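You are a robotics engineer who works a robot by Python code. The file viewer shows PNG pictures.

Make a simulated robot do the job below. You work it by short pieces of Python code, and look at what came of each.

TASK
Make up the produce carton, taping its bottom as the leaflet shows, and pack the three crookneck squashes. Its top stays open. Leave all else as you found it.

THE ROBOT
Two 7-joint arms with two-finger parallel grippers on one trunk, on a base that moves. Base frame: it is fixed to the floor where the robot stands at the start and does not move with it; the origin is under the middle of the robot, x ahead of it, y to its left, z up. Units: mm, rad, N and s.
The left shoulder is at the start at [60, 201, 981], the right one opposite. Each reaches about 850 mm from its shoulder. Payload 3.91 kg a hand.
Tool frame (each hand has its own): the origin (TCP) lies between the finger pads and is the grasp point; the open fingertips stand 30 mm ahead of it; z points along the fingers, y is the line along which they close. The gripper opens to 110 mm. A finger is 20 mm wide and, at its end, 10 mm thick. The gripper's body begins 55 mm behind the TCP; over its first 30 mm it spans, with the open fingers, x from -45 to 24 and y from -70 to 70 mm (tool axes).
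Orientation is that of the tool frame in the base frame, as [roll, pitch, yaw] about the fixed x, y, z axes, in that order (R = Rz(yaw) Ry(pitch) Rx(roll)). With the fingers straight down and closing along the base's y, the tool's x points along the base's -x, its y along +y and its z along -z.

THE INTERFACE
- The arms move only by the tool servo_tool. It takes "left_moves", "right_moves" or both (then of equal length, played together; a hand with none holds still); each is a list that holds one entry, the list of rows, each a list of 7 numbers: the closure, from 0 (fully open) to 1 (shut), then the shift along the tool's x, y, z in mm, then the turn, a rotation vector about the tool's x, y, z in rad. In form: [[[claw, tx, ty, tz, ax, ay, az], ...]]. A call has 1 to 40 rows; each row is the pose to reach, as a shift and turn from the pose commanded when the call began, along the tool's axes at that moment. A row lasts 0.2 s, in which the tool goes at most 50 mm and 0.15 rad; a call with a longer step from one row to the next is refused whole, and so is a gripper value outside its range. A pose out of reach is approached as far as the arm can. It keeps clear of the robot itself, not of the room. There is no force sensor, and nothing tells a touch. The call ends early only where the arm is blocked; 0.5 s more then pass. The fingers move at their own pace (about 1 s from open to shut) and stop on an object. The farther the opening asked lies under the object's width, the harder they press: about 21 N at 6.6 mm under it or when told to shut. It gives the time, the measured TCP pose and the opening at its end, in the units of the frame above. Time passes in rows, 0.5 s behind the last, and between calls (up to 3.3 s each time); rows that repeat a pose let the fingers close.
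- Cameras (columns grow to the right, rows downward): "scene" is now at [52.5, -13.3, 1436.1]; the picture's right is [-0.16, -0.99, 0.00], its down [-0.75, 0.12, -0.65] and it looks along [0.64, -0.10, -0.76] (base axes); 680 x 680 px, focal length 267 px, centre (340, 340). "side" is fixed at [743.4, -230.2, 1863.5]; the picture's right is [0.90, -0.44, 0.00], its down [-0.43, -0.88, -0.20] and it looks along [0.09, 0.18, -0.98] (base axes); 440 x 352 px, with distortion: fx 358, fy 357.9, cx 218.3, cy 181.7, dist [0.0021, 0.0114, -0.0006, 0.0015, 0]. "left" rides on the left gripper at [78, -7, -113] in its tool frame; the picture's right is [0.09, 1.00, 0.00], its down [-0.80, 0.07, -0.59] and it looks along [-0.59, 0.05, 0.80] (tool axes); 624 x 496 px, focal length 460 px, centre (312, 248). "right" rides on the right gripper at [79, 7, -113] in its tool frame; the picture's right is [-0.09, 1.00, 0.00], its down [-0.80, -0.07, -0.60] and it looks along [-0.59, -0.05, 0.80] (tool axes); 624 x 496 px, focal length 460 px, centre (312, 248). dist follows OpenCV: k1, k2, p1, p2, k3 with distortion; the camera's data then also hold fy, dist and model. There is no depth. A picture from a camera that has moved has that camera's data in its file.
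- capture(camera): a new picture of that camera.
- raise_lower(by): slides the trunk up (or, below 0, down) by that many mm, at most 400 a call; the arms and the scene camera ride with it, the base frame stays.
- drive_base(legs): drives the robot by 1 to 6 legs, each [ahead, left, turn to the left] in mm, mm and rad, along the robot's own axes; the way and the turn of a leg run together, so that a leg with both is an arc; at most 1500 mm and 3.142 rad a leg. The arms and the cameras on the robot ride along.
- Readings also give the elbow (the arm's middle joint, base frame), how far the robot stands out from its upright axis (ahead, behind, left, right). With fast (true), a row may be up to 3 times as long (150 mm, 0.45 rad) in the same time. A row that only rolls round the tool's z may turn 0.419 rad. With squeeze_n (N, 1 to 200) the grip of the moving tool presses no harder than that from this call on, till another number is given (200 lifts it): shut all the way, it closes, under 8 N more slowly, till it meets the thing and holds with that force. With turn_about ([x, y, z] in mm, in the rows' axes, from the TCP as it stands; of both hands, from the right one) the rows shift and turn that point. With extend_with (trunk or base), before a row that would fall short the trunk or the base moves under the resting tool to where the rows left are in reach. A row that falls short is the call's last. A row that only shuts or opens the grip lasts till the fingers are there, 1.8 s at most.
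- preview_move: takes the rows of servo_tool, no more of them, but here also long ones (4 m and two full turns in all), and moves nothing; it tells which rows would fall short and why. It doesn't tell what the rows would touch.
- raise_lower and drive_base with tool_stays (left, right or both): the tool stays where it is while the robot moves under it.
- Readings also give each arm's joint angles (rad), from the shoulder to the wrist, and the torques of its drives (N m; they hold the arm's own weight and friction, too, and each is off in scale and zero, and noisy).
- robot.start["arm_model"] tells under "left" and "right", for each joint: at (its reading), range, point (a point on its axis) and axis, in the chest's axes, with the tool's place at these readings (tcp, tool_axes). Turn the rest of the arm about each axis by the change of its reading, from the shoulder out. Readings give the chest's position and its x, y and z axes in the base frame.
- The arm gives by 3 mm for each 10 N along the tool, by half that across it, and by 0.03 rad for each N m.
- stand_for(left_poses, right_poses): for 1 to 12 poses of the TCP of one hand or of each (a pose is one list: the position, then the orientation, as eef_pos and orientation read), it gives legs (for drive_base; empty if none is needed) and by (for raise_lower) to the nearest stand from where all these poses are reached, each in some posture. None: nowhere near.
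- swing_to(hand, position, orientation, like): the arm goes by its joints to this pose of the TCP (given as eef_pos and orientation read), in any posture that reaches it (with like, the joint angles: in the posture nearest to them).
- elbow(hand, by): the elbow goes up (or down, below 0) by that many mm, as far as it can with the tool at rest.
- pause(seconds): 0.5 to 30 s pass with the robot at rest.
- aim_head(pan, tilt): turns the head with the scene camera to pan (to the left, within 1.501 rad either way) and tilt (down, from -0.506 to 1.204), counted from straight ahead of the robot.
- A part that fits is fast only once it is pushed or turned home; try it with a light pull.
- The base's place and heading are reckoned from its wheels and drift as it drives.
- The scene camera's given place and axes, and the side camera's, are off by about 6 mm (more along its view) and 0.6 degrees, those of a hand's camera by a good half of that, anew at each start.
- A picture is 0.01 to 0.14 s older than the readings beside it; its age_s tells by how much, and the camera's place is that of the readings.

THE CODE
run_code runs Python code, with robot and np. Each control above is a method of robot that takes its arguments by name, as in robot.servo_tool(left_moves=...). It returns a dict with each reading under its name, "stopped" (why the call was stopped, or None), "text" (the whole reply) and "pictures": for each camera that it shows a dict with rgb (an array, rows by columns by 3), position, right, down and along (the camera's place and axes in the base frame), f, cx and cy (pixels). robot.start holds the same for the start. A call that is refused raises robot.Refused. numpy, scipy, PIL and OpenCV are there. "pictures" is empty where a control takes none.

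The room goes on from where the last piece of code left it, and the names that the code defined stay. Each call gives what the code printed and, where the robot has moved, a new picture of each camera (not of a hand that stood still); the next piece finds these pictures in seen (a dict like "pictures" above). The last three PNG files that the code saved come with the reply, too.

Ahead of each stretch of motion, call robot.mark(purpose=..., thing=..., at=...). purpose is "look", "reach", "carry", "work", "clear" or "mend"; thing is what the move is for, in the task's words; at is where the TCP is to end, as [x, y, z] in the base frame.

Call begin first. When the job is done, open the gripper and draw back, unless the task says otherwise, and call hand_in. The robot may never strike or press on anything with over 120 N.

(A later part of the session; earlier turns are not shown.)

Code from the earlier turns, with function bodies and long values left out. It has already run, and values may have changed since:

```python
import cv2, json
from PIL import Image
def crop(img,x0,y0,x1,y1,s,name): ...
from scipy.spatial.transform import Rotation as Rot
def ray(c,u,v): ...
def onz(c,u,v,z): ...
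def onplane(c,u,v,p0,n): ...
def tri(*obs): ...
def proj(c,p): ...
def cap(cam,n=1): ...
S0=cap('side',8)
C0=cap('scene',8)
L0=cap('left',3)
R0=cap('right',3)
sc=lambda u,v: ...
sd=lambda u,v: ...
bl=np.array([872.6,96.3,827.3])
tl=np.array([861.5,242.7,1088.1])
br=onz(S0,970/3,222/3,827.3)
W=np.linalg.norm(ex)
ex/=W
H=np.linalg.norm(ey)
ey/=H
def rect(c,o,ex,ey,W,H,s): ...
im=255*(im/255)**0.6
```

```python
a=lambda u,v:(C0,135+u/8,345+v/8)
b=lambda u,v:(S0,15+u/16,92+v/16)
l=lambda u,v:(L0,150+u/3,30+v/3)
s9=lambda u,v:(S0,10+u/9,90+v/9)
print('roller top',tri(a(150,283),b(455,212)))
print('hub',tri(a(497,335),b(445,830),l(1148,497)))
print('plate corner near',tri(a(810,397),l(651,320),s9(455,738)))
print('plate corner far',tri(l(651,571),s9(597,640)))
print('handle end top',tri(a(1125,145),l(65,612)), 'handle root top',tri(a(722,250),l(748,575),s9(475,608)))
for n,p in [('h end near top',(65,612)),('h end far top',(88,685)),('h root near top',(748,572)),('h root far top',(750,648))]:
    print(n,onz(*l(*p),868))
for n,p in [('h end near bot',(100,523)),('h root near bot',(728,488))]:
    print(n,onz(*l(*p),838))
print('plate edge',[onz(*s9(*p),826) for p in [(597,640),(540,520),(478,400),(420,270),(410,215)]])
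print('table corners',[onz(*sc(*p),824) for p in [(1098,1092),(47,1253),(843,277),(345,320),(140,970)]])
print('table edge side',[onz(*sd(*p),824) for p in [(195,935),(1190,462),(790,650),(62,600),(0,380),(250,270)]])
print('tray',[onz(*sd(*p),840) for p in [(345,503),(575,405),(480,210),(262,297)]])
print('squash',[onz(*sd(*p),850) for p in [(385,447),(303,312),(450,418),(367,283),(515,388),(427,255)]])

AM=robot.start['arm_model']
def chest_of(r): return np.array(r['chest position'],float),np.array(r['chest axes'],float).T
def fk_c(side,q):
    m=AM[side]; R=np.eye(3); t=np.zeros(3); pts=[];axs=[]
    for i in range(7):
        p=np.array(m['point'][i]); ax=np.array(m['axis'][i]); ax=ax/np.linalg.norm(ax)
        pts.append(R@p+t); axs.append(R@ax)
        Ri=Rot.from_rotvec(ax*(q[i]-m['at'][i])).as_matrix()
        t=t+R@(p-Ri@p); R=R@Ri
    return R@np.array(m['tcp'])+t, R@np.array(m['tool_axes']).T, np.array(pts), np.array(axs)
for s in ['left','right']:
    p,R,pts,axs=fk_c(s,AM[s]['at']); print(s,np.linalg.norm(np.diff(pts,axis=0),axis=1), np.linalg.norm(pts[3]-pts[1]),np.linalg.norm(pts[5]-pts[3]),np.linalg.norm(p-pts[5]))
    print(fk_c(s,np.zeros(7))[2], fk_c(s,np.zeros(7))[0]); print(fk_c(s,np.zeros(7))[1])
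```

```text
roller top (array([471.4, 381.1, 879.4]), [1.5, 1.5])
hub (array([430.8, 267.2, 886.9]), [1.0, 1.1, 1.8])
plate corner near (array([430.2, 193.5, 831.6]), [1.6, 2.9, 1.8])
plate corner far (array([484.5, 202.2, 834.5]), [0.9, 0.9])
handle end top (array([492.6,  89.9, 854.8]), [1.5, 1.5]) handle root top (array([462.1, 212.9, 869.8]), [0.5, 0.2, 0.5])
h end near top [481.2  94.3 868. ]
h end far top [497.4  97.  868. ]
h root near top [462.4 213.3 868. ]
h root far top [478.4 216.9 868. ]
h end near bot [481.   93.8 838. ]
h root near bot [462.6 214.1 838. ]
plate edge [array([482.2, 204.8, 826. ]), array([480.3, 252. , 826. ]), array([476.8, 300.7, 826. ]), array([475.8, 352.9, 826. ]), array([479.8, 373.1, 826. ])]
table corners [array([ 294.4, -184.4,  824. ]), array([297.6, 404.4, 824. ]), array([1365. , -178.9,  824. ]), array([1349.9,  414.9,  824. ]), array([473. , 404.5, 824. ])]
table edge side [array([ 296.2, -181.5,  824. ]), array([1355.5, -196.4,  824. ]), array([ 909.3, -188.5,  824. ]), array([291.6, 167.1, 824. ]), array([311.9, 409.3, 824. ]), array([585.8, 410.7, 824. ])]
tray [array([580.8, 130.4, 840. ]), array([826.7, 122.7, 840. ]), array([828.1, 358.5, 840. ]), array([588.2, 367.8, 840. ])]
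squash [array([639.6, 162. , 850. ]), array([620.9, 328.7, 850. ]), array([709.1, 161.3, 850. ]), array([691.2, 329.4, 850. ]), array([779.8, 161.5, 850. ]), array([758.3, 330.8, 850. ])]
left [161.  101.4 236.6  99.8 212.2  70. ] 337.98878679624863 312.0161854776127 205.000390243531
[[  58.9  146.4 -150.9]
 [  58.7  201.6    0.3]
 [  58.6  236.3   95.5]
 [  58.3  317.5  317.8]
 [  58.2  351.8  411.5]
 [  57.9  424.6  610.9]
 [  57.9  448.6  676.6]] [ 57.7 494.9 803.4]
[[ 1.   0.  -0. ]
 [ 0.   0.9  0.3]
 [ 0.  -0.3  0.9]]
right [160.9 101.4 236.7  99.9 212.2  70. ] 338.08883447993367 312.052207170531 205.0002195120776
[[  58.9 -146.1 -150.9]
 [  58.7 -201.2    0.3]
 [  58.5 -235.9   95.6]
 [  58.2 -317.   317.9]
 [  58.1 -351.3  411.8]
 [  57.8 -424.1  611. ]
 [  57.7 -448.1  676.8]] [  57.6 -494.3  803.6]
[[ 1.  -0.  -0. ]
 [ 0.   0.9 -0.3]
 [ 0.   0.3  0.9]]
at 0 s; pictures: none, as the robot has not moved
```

```python
from scipy.spatial.transform import Slerp
from scipy.interpolate import PchipInterpolator, CubicSpline
from scipy.spatial.transform import RotationSpline
A_=np.array
def unit(v): v=A_(v,float); return v/np.linalg.norm(v)
def Rm(z,x):
    z=unit(z); x=A_(x,float); x=unit(x-z*(x@z)); return np.column_stack([x,np.cross(z,x),z])
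def rot(ax,deg): return Rot.from_rotvec(unit(ax)*np.radians(deg)).as_matrix()
X,Y,Z=np.eye(3)
DOWN=Rm(-Z,-X)
def down(yaw): return rot(Z,yaw)@DOWN
def meas(r,s): return A_(r[s+'_eef_pos'],float),Rot.from_euler('xyz',r[s+'_orientation']).as_matrix()
ST={'r':robot.start}
CMD={s:[*meas(robot.start,s),0.0] for s in ['left','right']}
def sync(s=None):
    for k in ([s] if s else ['left','right']): CMD[k][0],CMD[k][1]=meas(ST['r'],k)
def cl(w): return float(np.clip(1-w/110.,0,1))
def ang(Ra,Rb): return np.linalg.norm(Rot.from_matrix(Ra.T@Rb).as_rotvec())
def dense(start,wps,v=40.,w=0.12,smooth=True):
    # wps: (pos,R,closure); None keeps the former value. gives function of u in 0..1 and the number of rows at full speed
    pts=[list(start)]
    for wp in wps:
        wp=list(wp)+[None]*(3-len(wp))
        pts.append([pts[-1][i] if wp[i] is None else (A_(wp[i],float) if i<2 else wp[i]) for i in range(3)])
    d=[max(np.linalg.norm(b[0]-a[0])/v,ang(a[1],b[1])/w,abs(b[2]-a[2])/0.25,1e-3) for a,b in zip(pts,pts[1:])]
    t=np.r_[0,np.cumsum(d)]; T=t[-1]; t=t/T
    Pp=A_([p[0] for p in pts])
    fp=PchipInterpolator(t,Pp) if (smooth and len(pts)>2) else (lambda u:A_([np.interp(u,t,Pp[:,i]) for i in range(3)]))
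    fr=Slerp(t,Rot.from_matrix(A_([p[1] for p in pts])))
    cs=[p[2] for p in pts]
    return (lambda u:(fp(min(max(u,0),1)),fr(min(max(u,0),1)).as_matrix(),float(np.interp(u,t,cs)))),T
def ease(n):
    if n<=2: return np.arange(1,n+1)/n
    k=np.arange(n)+.5; r=min(2.5,n/2); sp=np.minimum(1,np.minimum(k,n-k)/r+0.1); return np.cumsum(sp)/sp.sum()
def okrows(start,seq):
    prev=start
    for p in seq:
        if np.linalg.norm(p[0]-prev[0])>49 or ang(prev[1],p[1])>0.147: return False
        prev=p
    return True
def plan(L=None,R=None,v=40.,w=0.12,n=None,smooth=True):
    fs={s:dense(CMD[s],wp,v,w,smooth) for s,wp in (('left',L),('right',R)) if wp}
    if n is None:
        T=max(f[1] for f in fs.values()); n=int(np.ceil(T))+(2 if T>2 else (1 if T>0.6 else 0))
    while True:
        seq={s:[f[0](u) for u in ease(n)] for s,f in fs.items()}
        if all(okrows(CMD[s],seq[s]) for s in seq): return seq
        n+=1
def torows(base,seq):
    p0,R0=base[0],base[1]
    return [[float(c),*map(float,R0.T@(p-p0)),*map(float,Rot.from_matrix(R0.T@Rr).as_rotvec())] for p,Rr,c in seq]
def report(r,sides=('left','right')):
    for s in sides:
        p,Rr=meas(r,s)
        print(s,'pos',p,'err',p-CMD[s][0],'angerr %.1f'%np.degrees(ang(Rr,CMD[s][1])),'w',r[s+'_gripper_width'],'q',[round(x,2) for x in r[s+'_joint angles']],'tq',r[s+'_joint torques'],'elb',r[s+'_elbow'])
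    print('t',r['time_s'],'chest',r['chest position'],'stopped',r['stopped'])
def run(seq,quiet=False,**kw):
    n=len(next(iter(seq.values())))
    k=int(np.ceil(n/40)); m=int(np.ceil(n/k))
    for i in range(0,n,m):
        args={s+'_moves':[torows(CMD[s],q[i:i+m])] for s,q in seq.items()}
        r=robot.servo_tool(**args,**kw); ST['r']=r
        for s,q in seq.items(): CMD[s]=list(q[i:i+m][-1])
        if r['stopped']:
            print('STOPPED',r['text']); report(r,seq.keys())
            for s in seq: sync(s)
            raise RuntimeError('stopped')
    if not quiet: report(r,seq.keys())
    return r
def go(L=None,R=None,v=40.,w=0.12,n=None,smooth=True,quiet=False,**kw):
    return run(plan(L,R,v,w,n,smooth),quiet=quiet,**kw)
def prev(seq):
    n=len(next(iter(seq.values()))); idx=np.unique(np.linspace(0,n-1,min(n,40)).round().astype(int))
    r=robot.preview_move(**{s+'_moves':[torows(CMD[s],[q[i] for i in idx])] for s,q in seq.items()}); print(r['text']); return r
def grip(s,c,**kw):
    return run({s:[(CMD[s][0],CMD[s][1],c)]},**kw)
def mark(p,t,at): robot.mark(purpose=p,thing=t,at=[float(x) for x in at])
crop(C0['rgb'],0,130,260,480,4,'a.png')
crop(S0['rgb'],0,0,220,160,5,'b.png')
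r=prev(plan(L=[([420,280,955],down(55))]))
print(r.keys())
```

```text
every row is in reach
dict_keys(['stopped', 'text', 'every row is in reach', 'pictures'])
at 0 s; pictures: scene, side, a.png, b.png
```

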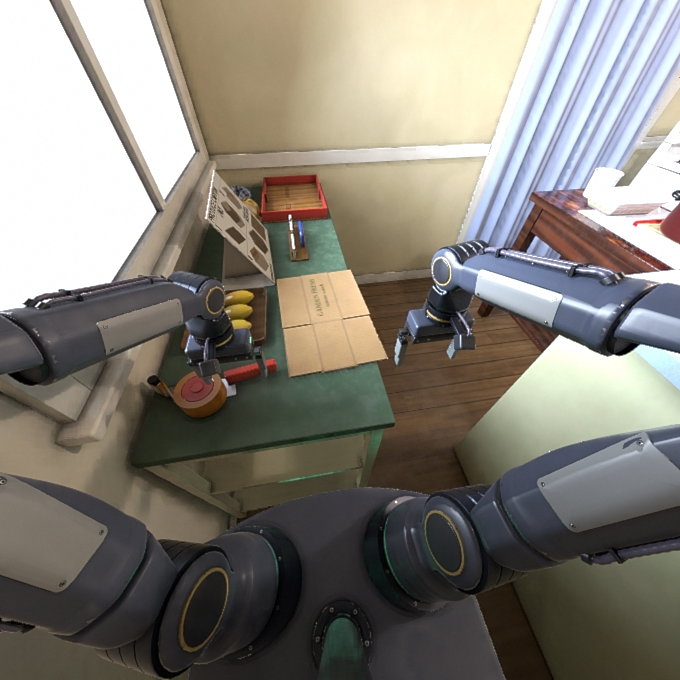

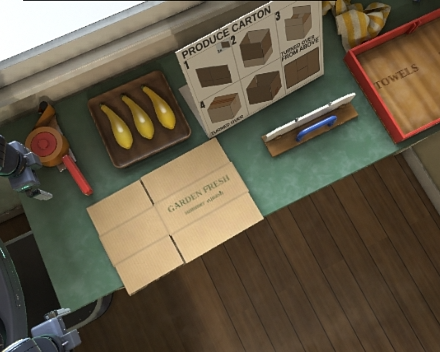

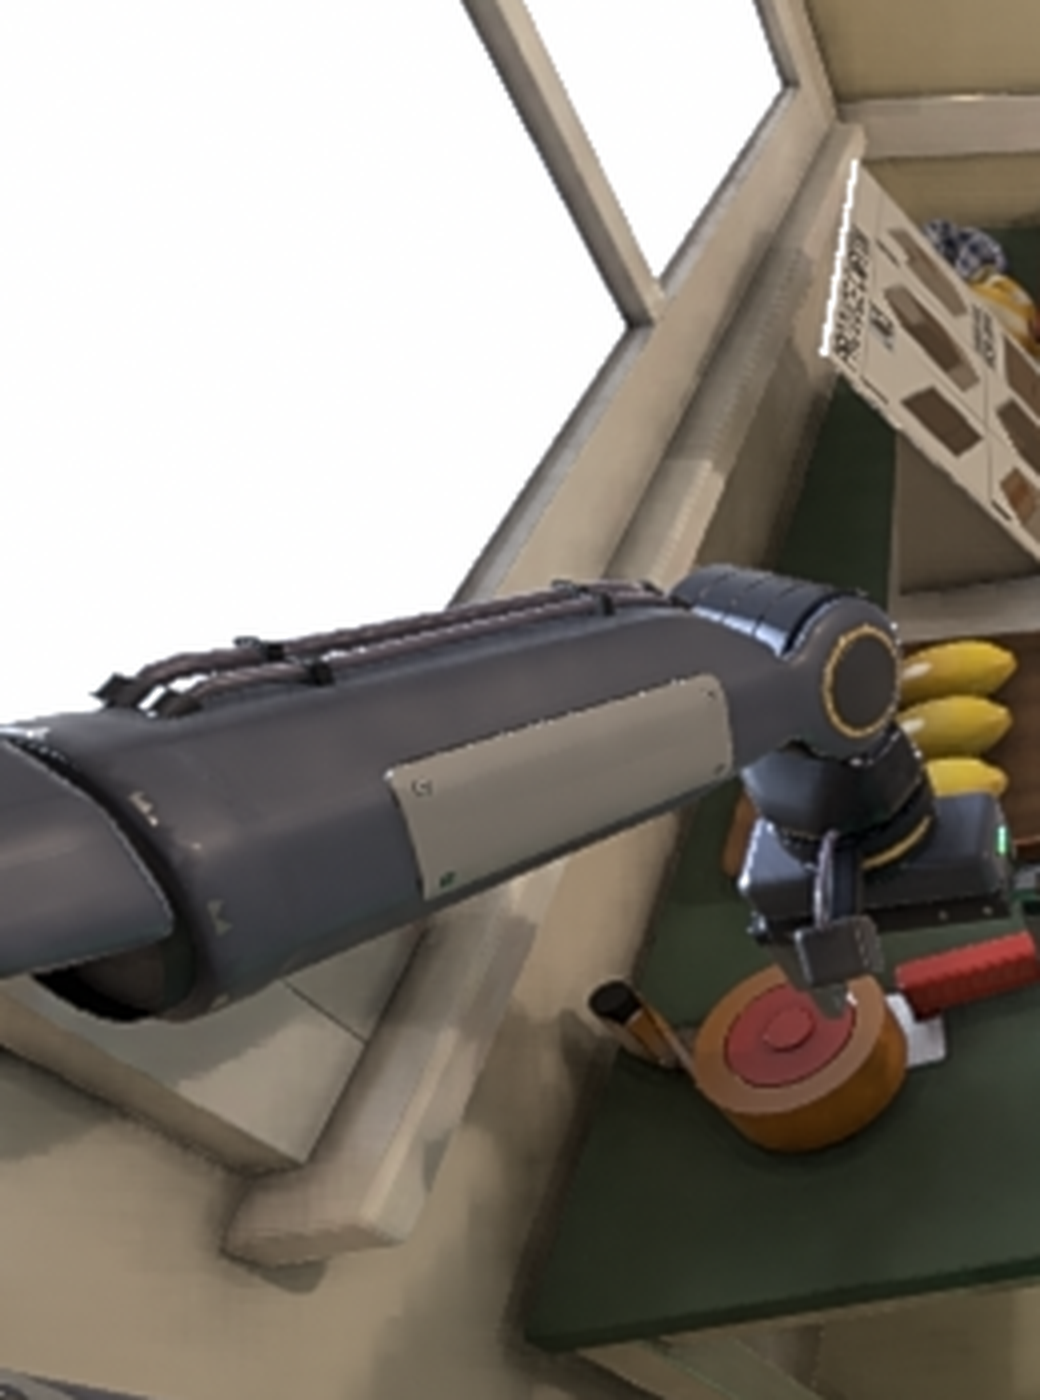

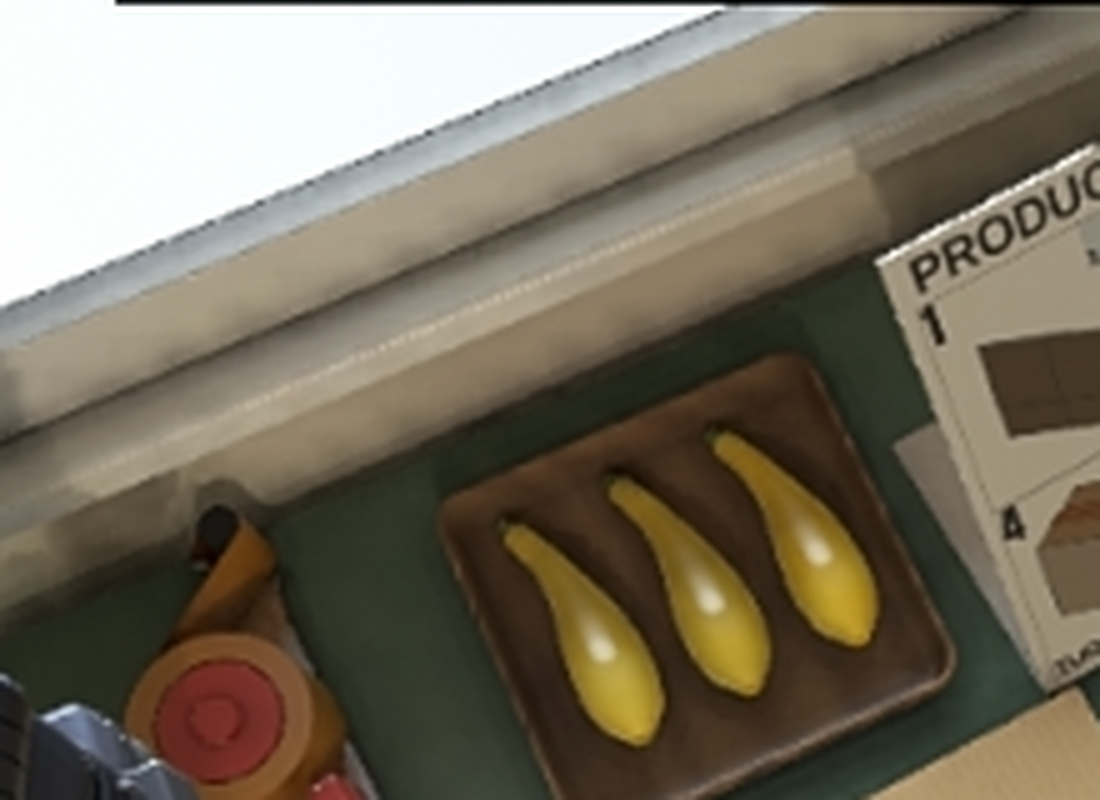

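```python
print('sill',tri((C0,720/4,130+465/4),(S0,857/5,150/5)))
for z in (200,300): print(z,[onz(*sd(*p),z) for p in [(15,725),(100,695),(335,885),(300,950),(200,990)]])
yaw=62; d=rot(Z,yaw)@X
Rl=Rm(-Z*np.cos(np.radians(10))+d*np.sin(np.radians(10)),-d)
pl=A_([422,285,945.])
print('wrist',pl-205*Rl[:,2],'cam',pl+Rl@A_([78,-7,-113]),'body',[pl+Rl@A_([x,y,-55]) for x in (-45,24) for y in (-70,70)],'tips',[pl+Rl@A_([0,y,30]) for y in (-60,60)])
def camat(side,p,Rr):
    c0=robot.start['pictures'][side]; p0,R0=meas(robot.start,side); T=Rr@R0.T
    return dict(position=p+T@(c0['position']-p0),right=T@c0['right'],down=T@c0['down'],along=T@c0['along'],f=c0['f'],cx=c0['cx'],cy=c0['cy'])
print(proj(camat('left',pl,Rl),[465,375,879]),proj(camat('left',pl,Rl),[465,375,825]))
```

```text
sill (array([891.1, 360.6, 996.3]), [1.8, 1.8])
200 [array([-109.2,  254. ,  200. ]), array([ 22.9, 240.1, 200. ]), array([ 240. , -177.4,  200. ]), array([ 158.7, -239.5,  200. ]), array([   7. , -226.6,  200. ])]
300 [array([-57.9, 224.9, 300. ]), array([ 66.2, 211.9, 300. ]), array([ 270.3, -180.6,  300. ]), array([ 193.8, -238.9,  300. ]), array([  51.3, -226.8,  300. ])]
wrist [ 405.3  253.6 1146.9] cam [ 382.9  196.6 1042.7] body [array([ 500.1,  282.8, 1007. ]), array([ 376.5,  348.6, 1007. ]), array([468.2, 222.8, 995. ]), array([344.6, 288.6, 995. ])] tips [array([477.4, 261.4, 915.5]), array([371.5, 317.8, 915.5])]
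[307.6 279. ] [309.5 213.8]
at 0 s; pictures: none, as the robot has not moved
```

```python
yaw=62; d=rot(Z,yaw)@X
Rl=Rm(-Z*np.cos(np.radians(14))+d*np.sin(np.radians(14)),-d)
pl=A_([405,258,942.])
print('body',[pl+Rl@A_([x,y,-55]) for x in (-45,24) for y in (-70,70)],'tips',[pl+Rl@A_([0,y,30]) for y in (-60,60)])
print(proj(camat('left',pl,Rl),[465,375,879]),proj(camat('left',pl,Rl),[465,375,825]))
mark('look','tape gun',pl)
go(L=[(pl,Rl)])
L1=cap('left',4)
crop(L1['rgb'],180,140,480,340,4,'a.png')
```

```text
body [array([ 481.1,  251.9, 1006.3]), array([ 357.4,  317.7, 1006.3]), array([449.6, 192.8, 989.6]), array([326. , 258.6, 989.6])] tips [array([461.4, 236.2, 912.9]), array([355.4, 292.6, 912.9])]
[300.5 299.6] [303.4 233.1]
left pos [403.8 256.8 942.4] err [-1.2 -1.2  0.4] angerr 0.2 w 109.9 q [-0.33, 0.19, -0.21, 1.98, -0.64, 1.01, 1.54] tq [-3.12, -7.71, 1.26, -5.28, -0.12, -0.18, 0.04] elb [123.1, 294.1, 1300.9]
t 3.4 chest [1.5, 0.2, 980.9] stopped None
at 3 s; pictures: scene, left, side, a.png
```

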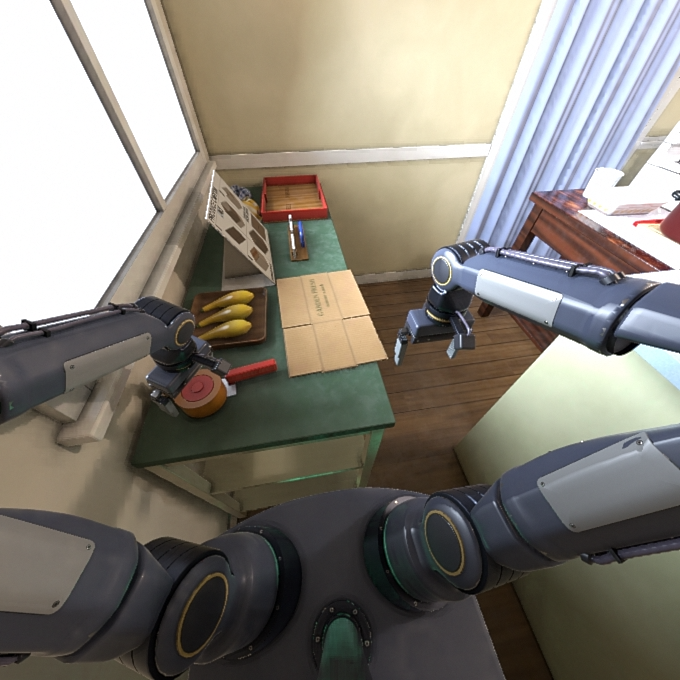

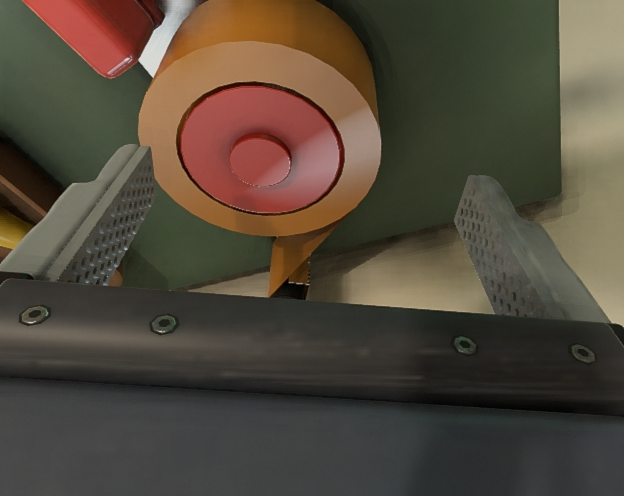

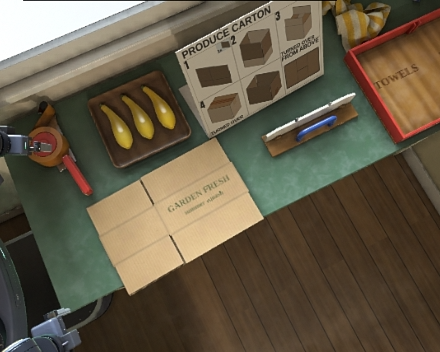

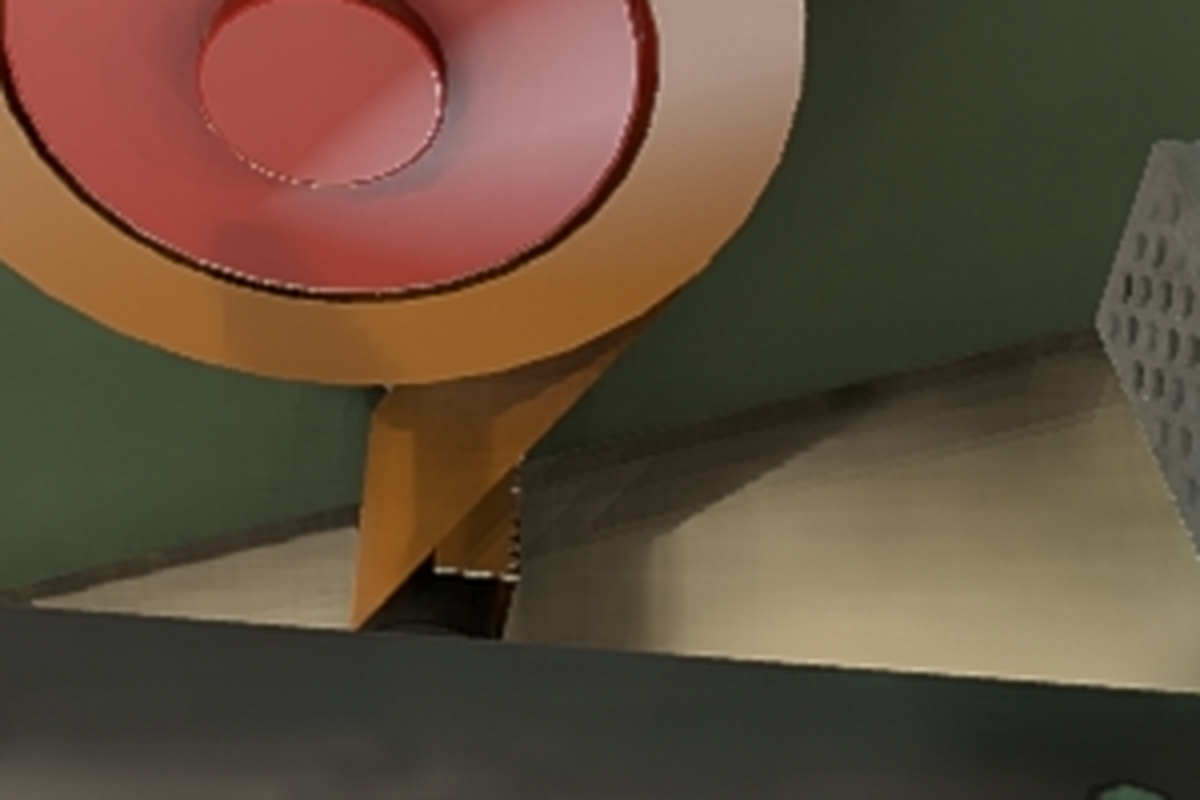

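```python
m=lambda u,v:(L1,180+u/4,140+v/4)
print('hub',tri(m(322,85),l(1148,497)), tri(m(322,85),l(1148,497),b(445,830),a(497,335)))
for z in (874,880):
  print(z)
  for n,p in [('blade in',(435,570)),('blade tip',(518,577)),('tape at roller',(353,630)),('tape at roll',(680,290)),('roller edge',(500,635)),('tail',(512,610)),('roller near',(435,620))]:
    print(' ',n,onz(*m(*p),z))
print('blade bottom',onz(*m(522,458),830),'tape bottom',onz(*m(372,410),830))
# circle of the roll
pts=A_([onz(L1,u,v,881)[:2] for u,v in [(138.5,125),(260,41),(381,140),(275,236),(165,195),(350,212)]])
Am=np.c_[2*pts,np.ones(len(pts))]; s_=np.linalg.lstsq(Am,(pts**2).sum(1),rcond=None)[0]; print('roll',s_[:2],np.sqrt(s_[2]+s_[0]**2+s_[1]**2))
o=A_([370,400,880.]); ims=[rect(c,A_([370,410-0,880.])+A_([0,-200,0]),X,Y,140,210,3) for c in (L1,S0,C0)]
Image.fromarray(np.clip(np.hstack(ims)*1.5,0,255).astype(np.uint8)).save('a.png')
im=L1['rgb'][225:305,255:335].astype(float); im=255*(im/255)**0.55
Image.fromarray(im.astype(np.uint8)).resize((960,960),Image.BICUBIC).save('b.png')
```

```text
hub (array([436.5, 270.9, 878.3]), [0.1, 0.1]) (array([431.3, 266.7, 886.9]), [2.0, 1.1, 1.7, 1.7])
874
  blade in [467.6 363.6 874. ]
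  blade tip [456.7 369.8 874. ]
  tape at roller [486.8 373.7 874. ]
  tape at roll [412.9 320.  874. ]
  roller edge [465.7 383.5 874. ]
  tail [461.1 377.7 874. ]
  roller near [473.5 375.8 874. ]
880
  blade in [463.6 356.  880. ]
  blade tip [453.1 362.  880. ]
  tape at roller [482.1 365.7 880. ]
  tape at roll [410.9 314.1 880. ]
  roller edge [461.8 375.1 880. ]
  tail [457.4 369.6 880. ]
  roller near [469.3 367.8 880. ]
blade bottom [467.6 393.7 830. ] tape bottom [486.4 371.9 830. ]
roll [434.5 267.8] 50.840509929589636
at 3 s; pictures: a.png, b.png
```

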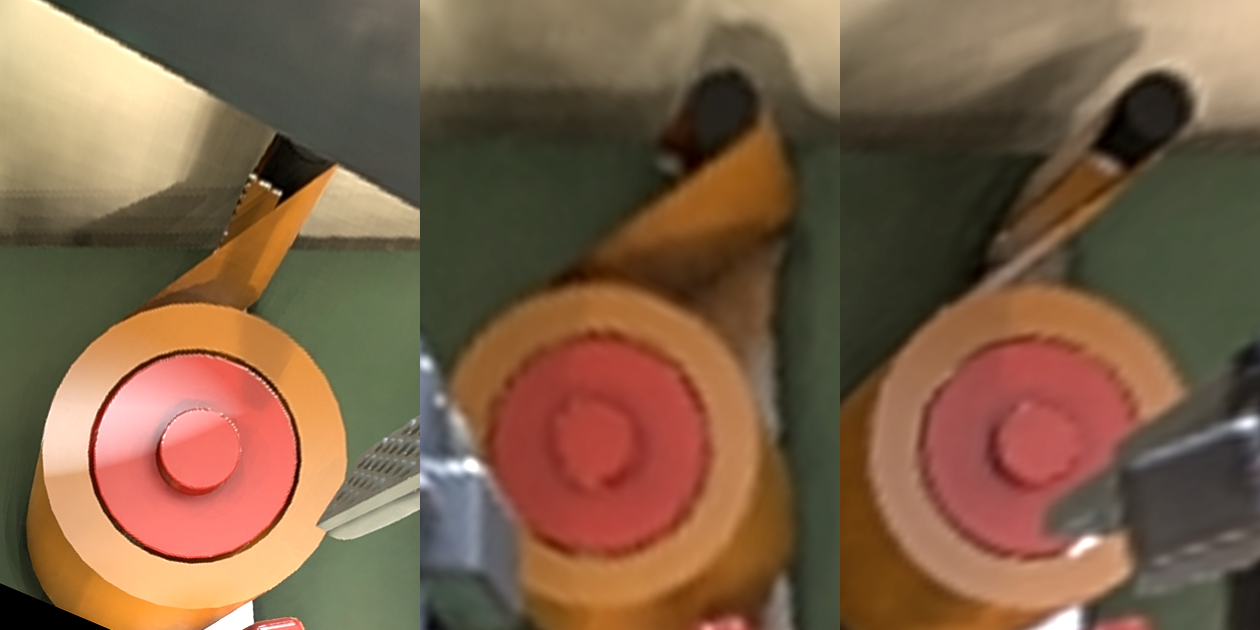

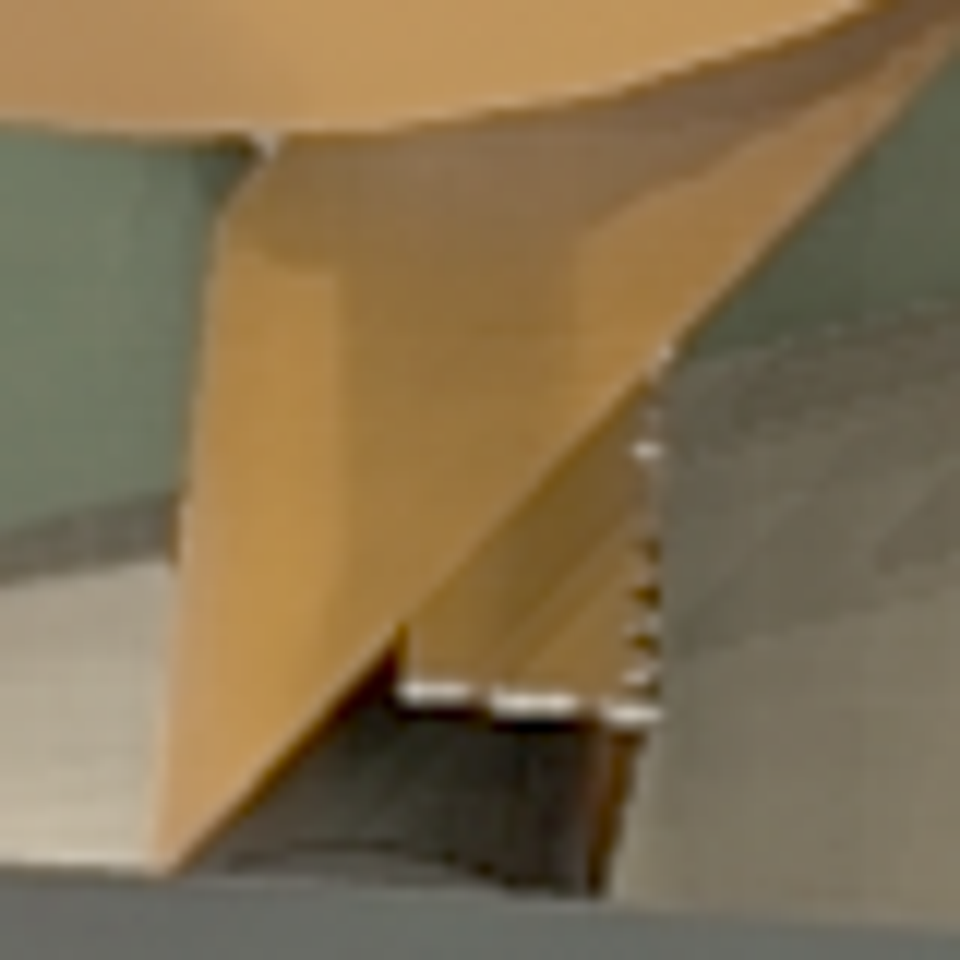

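```python
from scipy.optimize import least_squares
def ik(side,p,Rr,chest,q0=None,wq=0.02,heading=0.):
    Rc=rot(Z,heading); pc=Rc.T@(A_(p,float)-chest); Rt=Rc.T@Rr
    rg=A_(AM[side]['range']); q0=A_(AM[side]['at'] if q0 is None else q0,float); q0=np.clip(q0,rg[:,0]+.06,rg[:,1]-.06)
    def f(q):
        pp,RR,pts,_=fk_c(side,q)
        return np.r_[(pp-pc)/100.,Rot.from_matrix(RR@Rt.T).as_rotvec()*2,wq*(q-q0)]
    s=least_squares(f,q0,bounds=(rg[:,0]+.05,rg[:,1]-.05))
    pp,RR,pts,_=fk_c(side,s.x)
    return s.x,np.linalg.norm(pp-pc),np.degrees(ang(RR,Rt)),pts@Rc.T+chest
def chain(side,poses,chest,q0=None,heading=0.):
    q=q0
    for name,p,Rr in poses:
        q,e,ea,pts=ik(side,p,Rr,A_(chest,float),q,heading=heading)
        print('%-10s err %.0f %.0f'%(name,e,ea),'q',' '.join('%5.2f'%x for x in q),'elb',pts[3].round(),'wr',pts[5].round())
    return q
# gun frame: origin roller centre (mid width), axes as it lies now (x,y,z of base)
G0=A_([472.5,380,854.])
hd=unit([18.6,-120,0])           # along the handle, root to end
gp=A_([470.5,215,0])+hd*18; gp[2]=862
def gun_pose(roller,theta,t):
    # t: travel direction; theta: elevation of the plate direction (roller -> handle)
    up=np.cos(np.radians(theta))*t+np.sin(np.radians(theta))*Z
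    gy=-up; gx=np.sin(np.radians(theta))*t-np.cos(np.radians(theta))*Z
    return A_(roller,float),np.column_stack([gx,gy,np.cross(gx,gy)])
for camside,nm in ((hd,'cam to handle end'),(-hd,'cam to nose')):
  Rg=Rm(-Z,camside)
  for yaw in (30,50):
    t=rot(Z,yaw)@X; c=A_([500,-35,1014.])
    poses=[('pick',gp,Rg)]
    for nm2,s,dz,th in [('start',-136,-45,100),('edge',-130,12,95),('mid',0,12,75),('end',124,12,58),('down',136,-60,58),('cut',140,-60,85)]:
        o,Rgun=gun_pose(c+t*s+Z*dz,th,t); poses.append((nm2,o+Rgun@(gp-G0),Rgun@Rg))
    print(nm,yaw); chain('left',poses,[2,-100,1100])
```

```text
cam to handle end 30
pick       err 0 0 q -0.11  0.82 -0.50  1.72  0.03  0.59  1.47 elb [ 306.  154. 1327.] wr [ 473.  197. 1067.]
start      err 0 0 q -0.59  0.28 -0.36  2.53  2.25  1.10  0.15 elb [ 137.  165. 1423.] wr [ 249.   66. 1149.]
edge       err 0 0 q -0.61  0.07 -0.34  2.41  2.09  0.86  0.50 elb [  80.  205. 1422.] wr [ 268.   77. 1208.]
mid        err 0 0 q -0.28  0.43 -0.46  1.84  1.71  1.18  1.22 elb [ 196.  171. 1402.] wr [ 435.  173. 1202.]
end        err 0 0 q  0.00  0.85 -0.45  1.10  1.67  1.36  1.84 elb [ 314.  179. 1311.] wr [ 585.  260. 1181.]
down       err 0 0 q  0.07  0.98 -0.43  1.07  1.70  1.39  1.73 elb [ 341.  185. 1270.] wr [ 596.  266. 1109.]
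cut        err 0 0 q -0.06  0.77 -0.45  1.45  1.72  1.35  1.10 elb [ 295.  172. 1334.] wr [ 529.  228. 1136.]
cam to handle end 50
pick       err 0 0 q -0.11  0.82 -0.50  1.72  0.03  0.59  1.47 elb [ 306.  154. 1327.] wr [ 473.  197. 1067.]
start      err 0 0 q -0.37  0.47  0.35  2.46  0.05 -1.12  2.68 elb [ 202.  154. 1403.] wr [ 230.  -26. 1149.]
edge       err 0 0 q -0.31  0.22  0.37  2.39  0.04 -0.81  2.83 elb [ 132.  193. 1418.] wr [ 244.   -9. 1208.]
mid        err 0 0 q  1.05  0.71  1.40  2.09 -0.45 -0.29  2.95 elb [ 171.  369. 1275.] wr [ 368.  139. 1202.]
end        err 0 0 q  1.10  1.14  1.55  1.58 -0.38  0.28  2.80 elb [ 201.  407. 1138.] wr [ 479.  272. 1181.]
down       err 0 0 q  1.12  1.33  1.53  1.56 -0.45  0.30  2.67 elb [ 204.  407. 1074.] wr [ 487.  281. 1109.]
cut        err 0 0 q  1.14  1.18  1.48  1.83 -0.61  0.05  2.51 elb [ 191.  413. 1125.] wr [ 438.  222. 1136.]
cam to nose 30
pick       err 0 0 q  0.39  0.77  0.21  1.72 -0.77  0.74 -1.06 elb [ 277.  270. 1298.] wr [ 473.  197. 1067.]
start      err 0 0 q -0.74  0.30 -0.53  2.53  2.24  1.14 -2.95 elb [ 133.  149. 1427.] wr [ 249.   66. 1149.]
edge       err 0 0 q -0.78  0.08 -0.51  2.41  2.09  0.87 -2.63 elb [  78.  200. 1423.] wr [ 268.   77. 1208.]
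mid        err 0 0 q -0.38  0.46 -0.60  1.84  1.74  1.24 -1.91 elb [ 198.  154. 1405.] wr [ 435.  173. 1202.]
end        err 0 0 q -0.05  0.87 -0.55  1.10  1.73  1.40 -1.29 elb [ 318.  165. 1310.] wr [ 585.  260. 1181.]
down       err 0 0 q  0.03  1.00 -0.52  1.07  1.77  1.43 -1.40 elb [ 345.  172. 1269.] wr [ 596.  266. 1109.]
cut        err 0 0 q -0.13  0.79 -0.57  1.45  1.78  1.41 -2.03 elb [ 300.  153. 1334.] wr [ 529.  228. 1136.]
cam to nose 50
pick       err 0 0 q  0.39  0.77  0.21  1.72 -0.77  0.74 -1.06 elb [ 277.  270. 1298.] wr [ 473.  197. 1067.]
start      err 0 0 q -0.06  0.55  0.70  2.46  0.10 -1.13 -0.67 elb [ 238.  190. 1374.] wr [ 230.  -26. 1149.]
edge       err 0 0 q  0.05  0.28  0.78  2.39  0.12 -0.82 -0.47 elb [ 155.  217. 1404.] wr [ 243.   -9. 1208.]
mid        err 0 0 q  0.67  0.34  0.78  2.10 -0.97 -0.61  0.62 elb [ 148.  276. 1376.] wr [ 368.  139. 1202.]
end        err 0 0 q  0.64  0.57  0.49  1.58 -1.64 -0.75  1.51 elb [ 207.  302. 1330.] wr [ 479.  271. 1181.]
down       err 0 0 q  0.68  0.73  0.47  1.56 -1.61 -0.79  1.34 elb [ 235.  322. 1288.] wr [ 487.  281. 1109.]
cut        err 0 0 q  0.63  0.57  0.48  1.83 -1.36 -0.76  0.67 elb [ 207.  300. 1332.] wr [ 438.  222. 1136.]
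at 3 s; pictures: none, as the robot has not moved
```

```python
print('cabinet top',[onplane(C0,u,v,[0,-695,0],Y) for u,v in [(636,346),(680,390)]])
mark('reach','produce carton',[640,-285,838])
r=robot.drive_base(legs=[[0,-120,0]]); ST['r']=r; print(r['text']); sync()
ex_c=unit([428.6,27,0]); ey_c=np.cross(Z,ex_c)
Rr=Rm(rot(Z,-6)@ey_c,-X)
pr=A_([660,-285,838.])
seq=plan(R=[([520,-330,900],Slerp([0,1],Rot.from_matrix([CMD['right'][1],Rr]))(0.55).as_matrix(),cl(80)),(pr,Rr,cl(50))])
prev(seq)
chain('right',[('p%d'%i,p,R_) for i,(p,R_,c) in enumerate(seq['right'][::3]+seq['right'][-1:])],r['chest position'],r['right_joint angles'])
```

```text
cabinet top [array([ 309.1, -695. ,  996.8]), array([ 205.6, -695. ,  988.8])]
time_s: 4.9
left_eef_pos: [402.5, 139.9, 943.8]
left_orientation: [3.141, 0.247, -2.062]
left_gripper_width: 109.9
left_joint angles: [-0.328, 0.194, -0.215, 1.981, -0.644, 1.012, 1.536]
left_joint torques: [-2.68, -8.05, 1.1, -5.61, -0.18, -0.18, 0.03]
left_elbow: [119.4, 175.0, 1301.0]
right_eef_pos: [368.5, -367.1, 998.0]
right_orientation: [3.141, -0.001, -3.141]
right_gripper_width: 110.1
right_joint angles: [-0.033, 0.054, 0.07, 1.883, -0.37, 1.262, 0.227]
right_joint torques: [-2.15, -6.61, 2.5, -5.86, 0.04, 0.02, -0.08]
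right_elbow: [78.0, -434.6, 1301.6]
trunk travel left (down, up): [-425.0, 165.0]
robot x, y, heading: [0.2, -117.3, 0.001]
stands out: [470.0, 287.0, 360.0, 384.0]
chest position: [0.5, -117.8, 981.2]
chest axes: [[1.0, 0.0006, -0.0013], [-0.0006, 1.0, 0.0004], [0.0013, -0.0004, 1.0]]
head pan, tilt: [-0.161, 0.857]
every row is in reach
p0         err 0 0 q -0.02  0.08  0.06  1.87 -0.34  1.24  0.20 elb [  85. -434. 1298.] wr [ 374. -373. 1199.]
p1         err 0 0 q  0.16  0.25  0.07  1.76 -0.03  1.12 -0.08 elb [ 143. -444. 1284.] wr [ 424. -423. 1150.]
p2         err 0 0 q  0.36  0.51  0.16  1.58  0.27  1.13 -0.33 elb [ 213. -475. 1239.] wr [ 481. -467. 1080.]
p3         err 0 0 q  0.49  0.82  0.28  1.32  0.46  1.23 -0.46 elb [ 277. -507. 1159.] wr [ 542. -496.  995.]
p4         err 0 0 q  0.51  1.18  0.39  0.92  0.60  1.41 -0.48 elb [ 332. -507. 1050.] wr [ 606. -501.  902.]
p5         err 0 0 q  0.44  1.49  0.47  0.46  0.68  1.62 -0.39 elb [ 364. -463.  957.] wr [ 651. -490.  838.]
p6         err 0 0 q  0.44  1.50  0.47  0.46  0.68  1.62 -0.39 elb [ 364. -463.  957.] wr [ 651. -490.  838.]
at 5 s; pictures: scene, right, left, side
```

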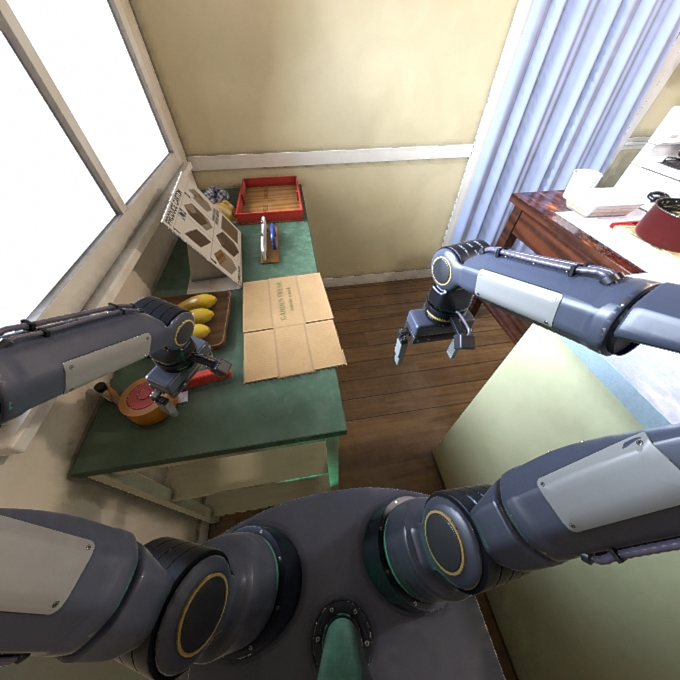

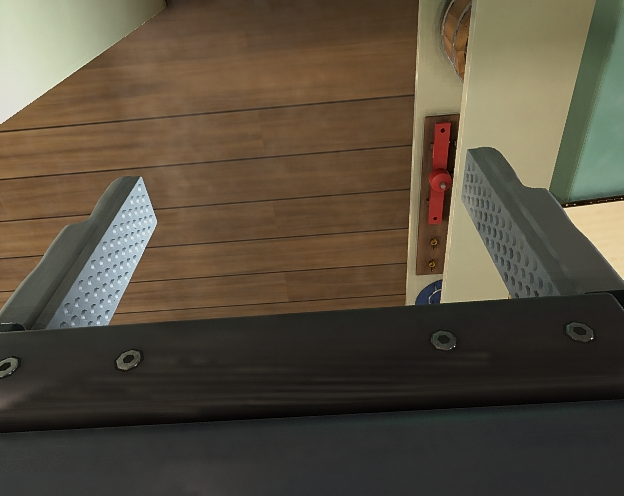

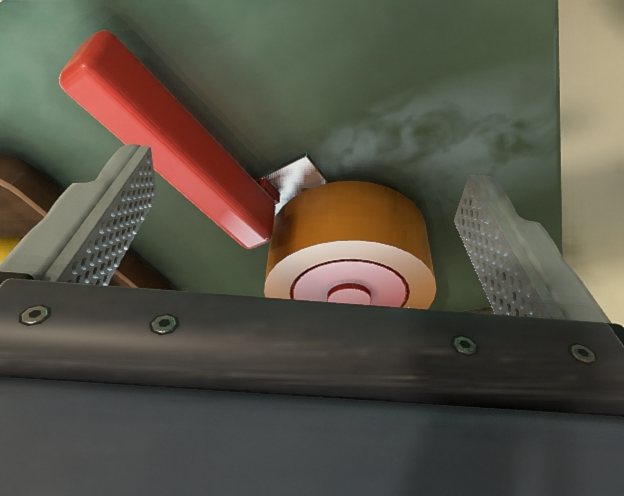

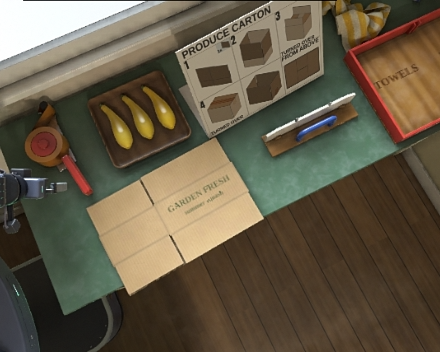

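```python
L2=seen['left']; C1=seen['scene']
Rr=Rm(rot(Z,-10)@ey_c,-X)
pr=A_([615,-278,836.])
seq=plan(R=[([500,-335,895],Slerp([0,1],Rot.from_matrix([CMD['right'][1],Rr]))(0.55).as_matrix(),cl(80)),(pr,Rr,cl(50))])
run(seq)
R1=cap('right',4)
Image.fromarray(np.rot90(R1['rgb'],1)).resize((496*2,624*2),Image.LANCZOS).save('a.png')
```

```text
right pos [ 612.4 -277.9  835.8] err [-2.6  0.1 -0.2] angerr 0.2 w 49.8 q [0.53, 1.27, 0.37, 0.99, 0.83, 1.4, -0.64] tq [-5.96, -18.43, 5.13, -2.86, 0.91, 0.59, -0.08] elb [336.1, -503.2, 1016.5]
t 9.5 chest [1.6, -118.1, 981.0] stopped None
at 10 s; pictures: scene, right, side, a.png
```

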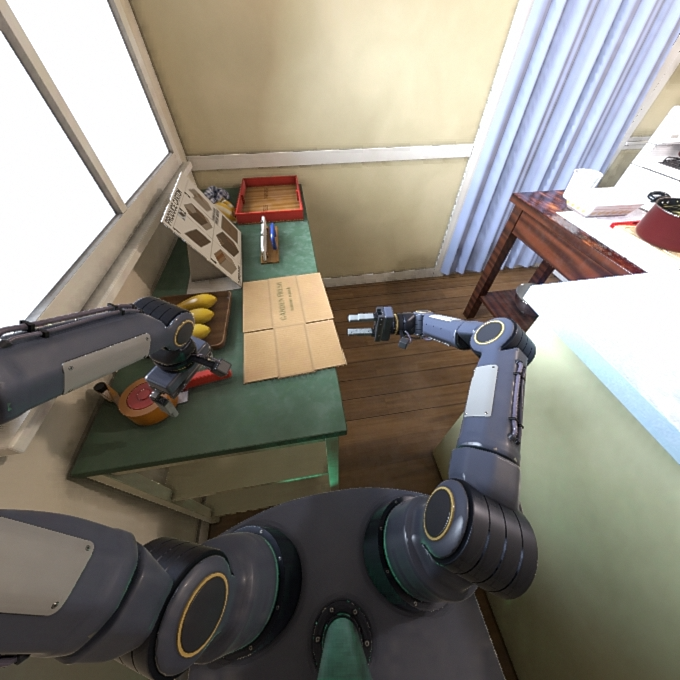

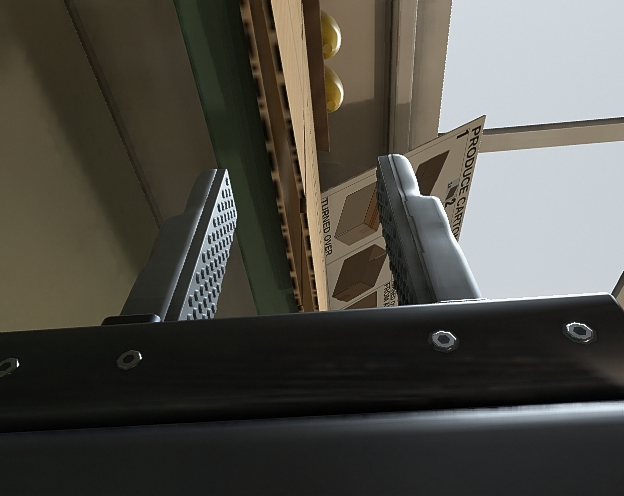

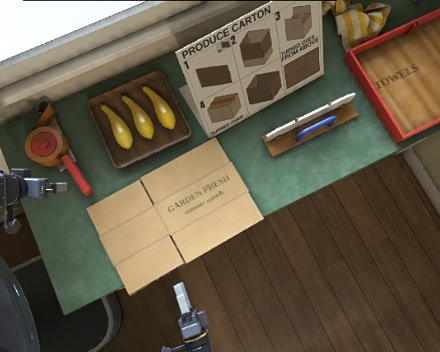

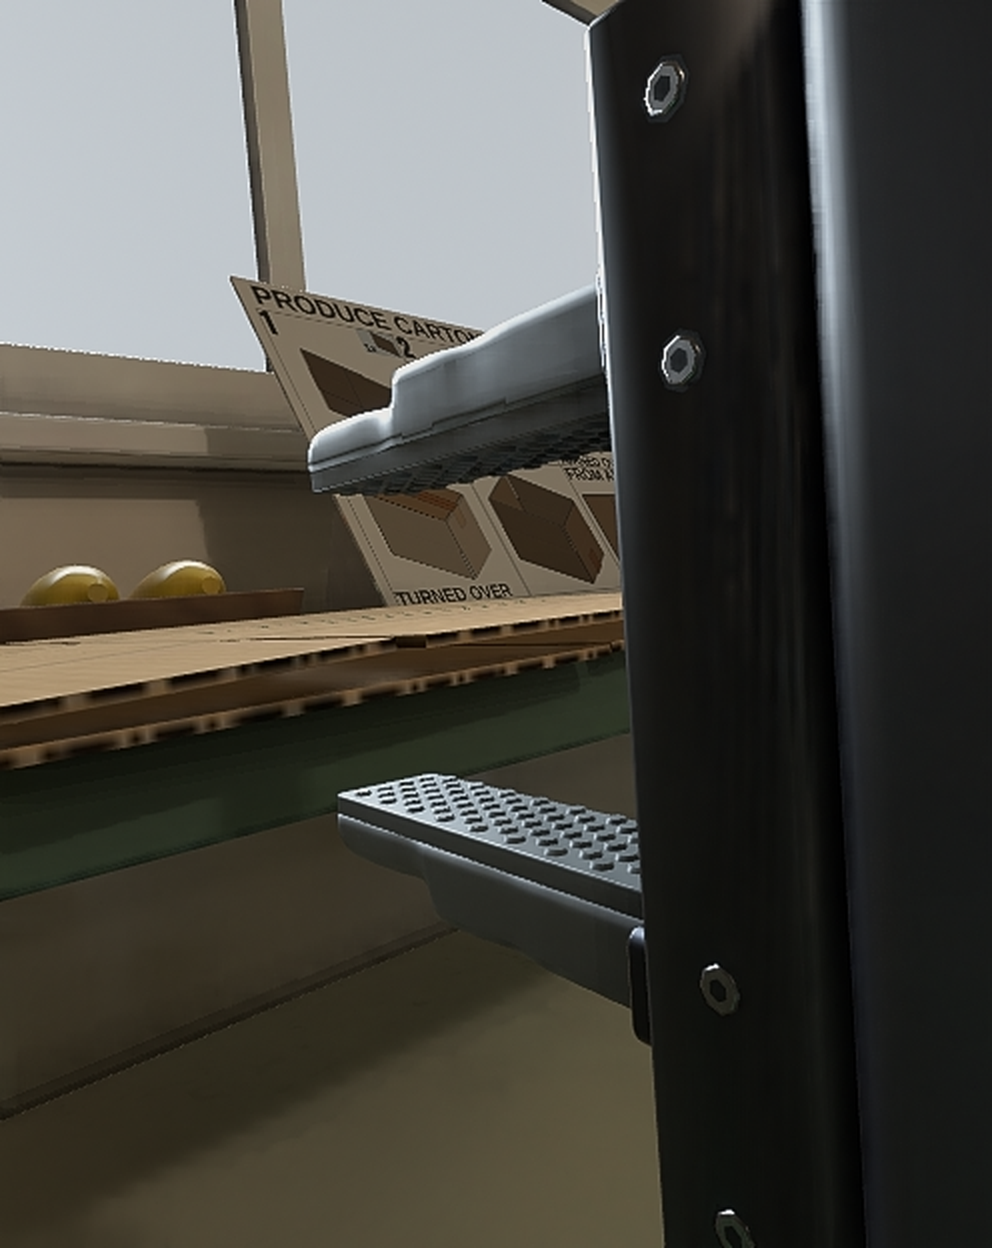

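```python
im=np.rot90(R1['rgb'],1)[280:400,0:320].astype(float); im=255*(im/255)**0.6
Image.fromarray(im.astype(np.uint8)).resize((320*5,120*5),Image.BICUBIC).save('a.png')
im=np.rot90(R1['rgb'],1)[130:310,150:320].astype(float); im=255*(im/255)**0.7
Image.fromarray(im.astype(np.uint8)).resize((170*7,180*7),Image.BICUBIC).save('b.png')
print(R1['position'])
rr=lambda U,V:(R1,624-V/2,U/2)
# near corner of flap seen from the right camera at two places
print(tri((R0,330+141/4,150+298/4),sc(1072,833),sd(390,885)))
for n,U,V in [('top upper',0,708),('top lower',0,722),('bot upper',0,750),('bot lower',0,768),('top upper',395,637),('top lower',395,646),('bot upper',395,680),('bot lower',395,690),('A lower',430,647),('top upper',600,614),('top lower',600,621),('bot upper',600,643),('bot lower',600,650)]:
    print(n,onplane(*rr(U,V),[477,-219,0],ey_c))
for n,U,V in [('table lower',0,898),('table lower',620,715)]:
    print(n,onplane(*rr(U,V),[477,-184,0],Y))
p,Rq=meas(ST['r'],'right')
for n,U,V in [('up tip pad',313,492),('up tip top',312,440),('step low',393,405),('step high',396,375),('root',598,285),('low tip pad',338,793),('low tip bot',345,832)]:
    print(n,Rq.T@(onplane(*rr(U,V),p+Rq[:,0]*10,Rq[:,0])-p))
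```

```text
[ 523.7 -381.6  844.2]
(array([ 477.5, -220.2,  833. ]), [1.4, 0.9, 0.7])
top upper [ 565.8 -213.4  829. ]
top lower [ 565.6 -213.4  826.7]
bot upper [ 565.2 -213.4  822.1]
bot lower [ 564.9 -213.5  819.1]
top upper [ 651.7 -208.   832.3]
top lower [ 651.5 -208.   830.3]
bot upper [ 650.6 -208.1  822.4]
bot lower [ 650.4 -208.1  820.1]
A lower [ 662.3 -207.3  828.9]
top upper [ 730.5 -203.   831.3]
top lower [ 730.3 -203.   829.3]
bot upper [ 729.5 -203.1  822.8]
bot lower [ 729.3 -203.1  820.8]
table lower [ 569.7 -184.   789.6]
table lower [ 759.1 -184.   795.6]
up tip pad [10.  24.5 25.2]
up tip top [10.  32.8 24. ]
step low [10.  33.4 -2. ]
step high [10.  37.2 -3.4]
root [ 10.   37.4 -43.9]
low tip pad [ 10.  -25.1  25.1]
low tip bot [ 10.  -31.4  23.7]
at 10 s; pictures: a.png, b.png
```

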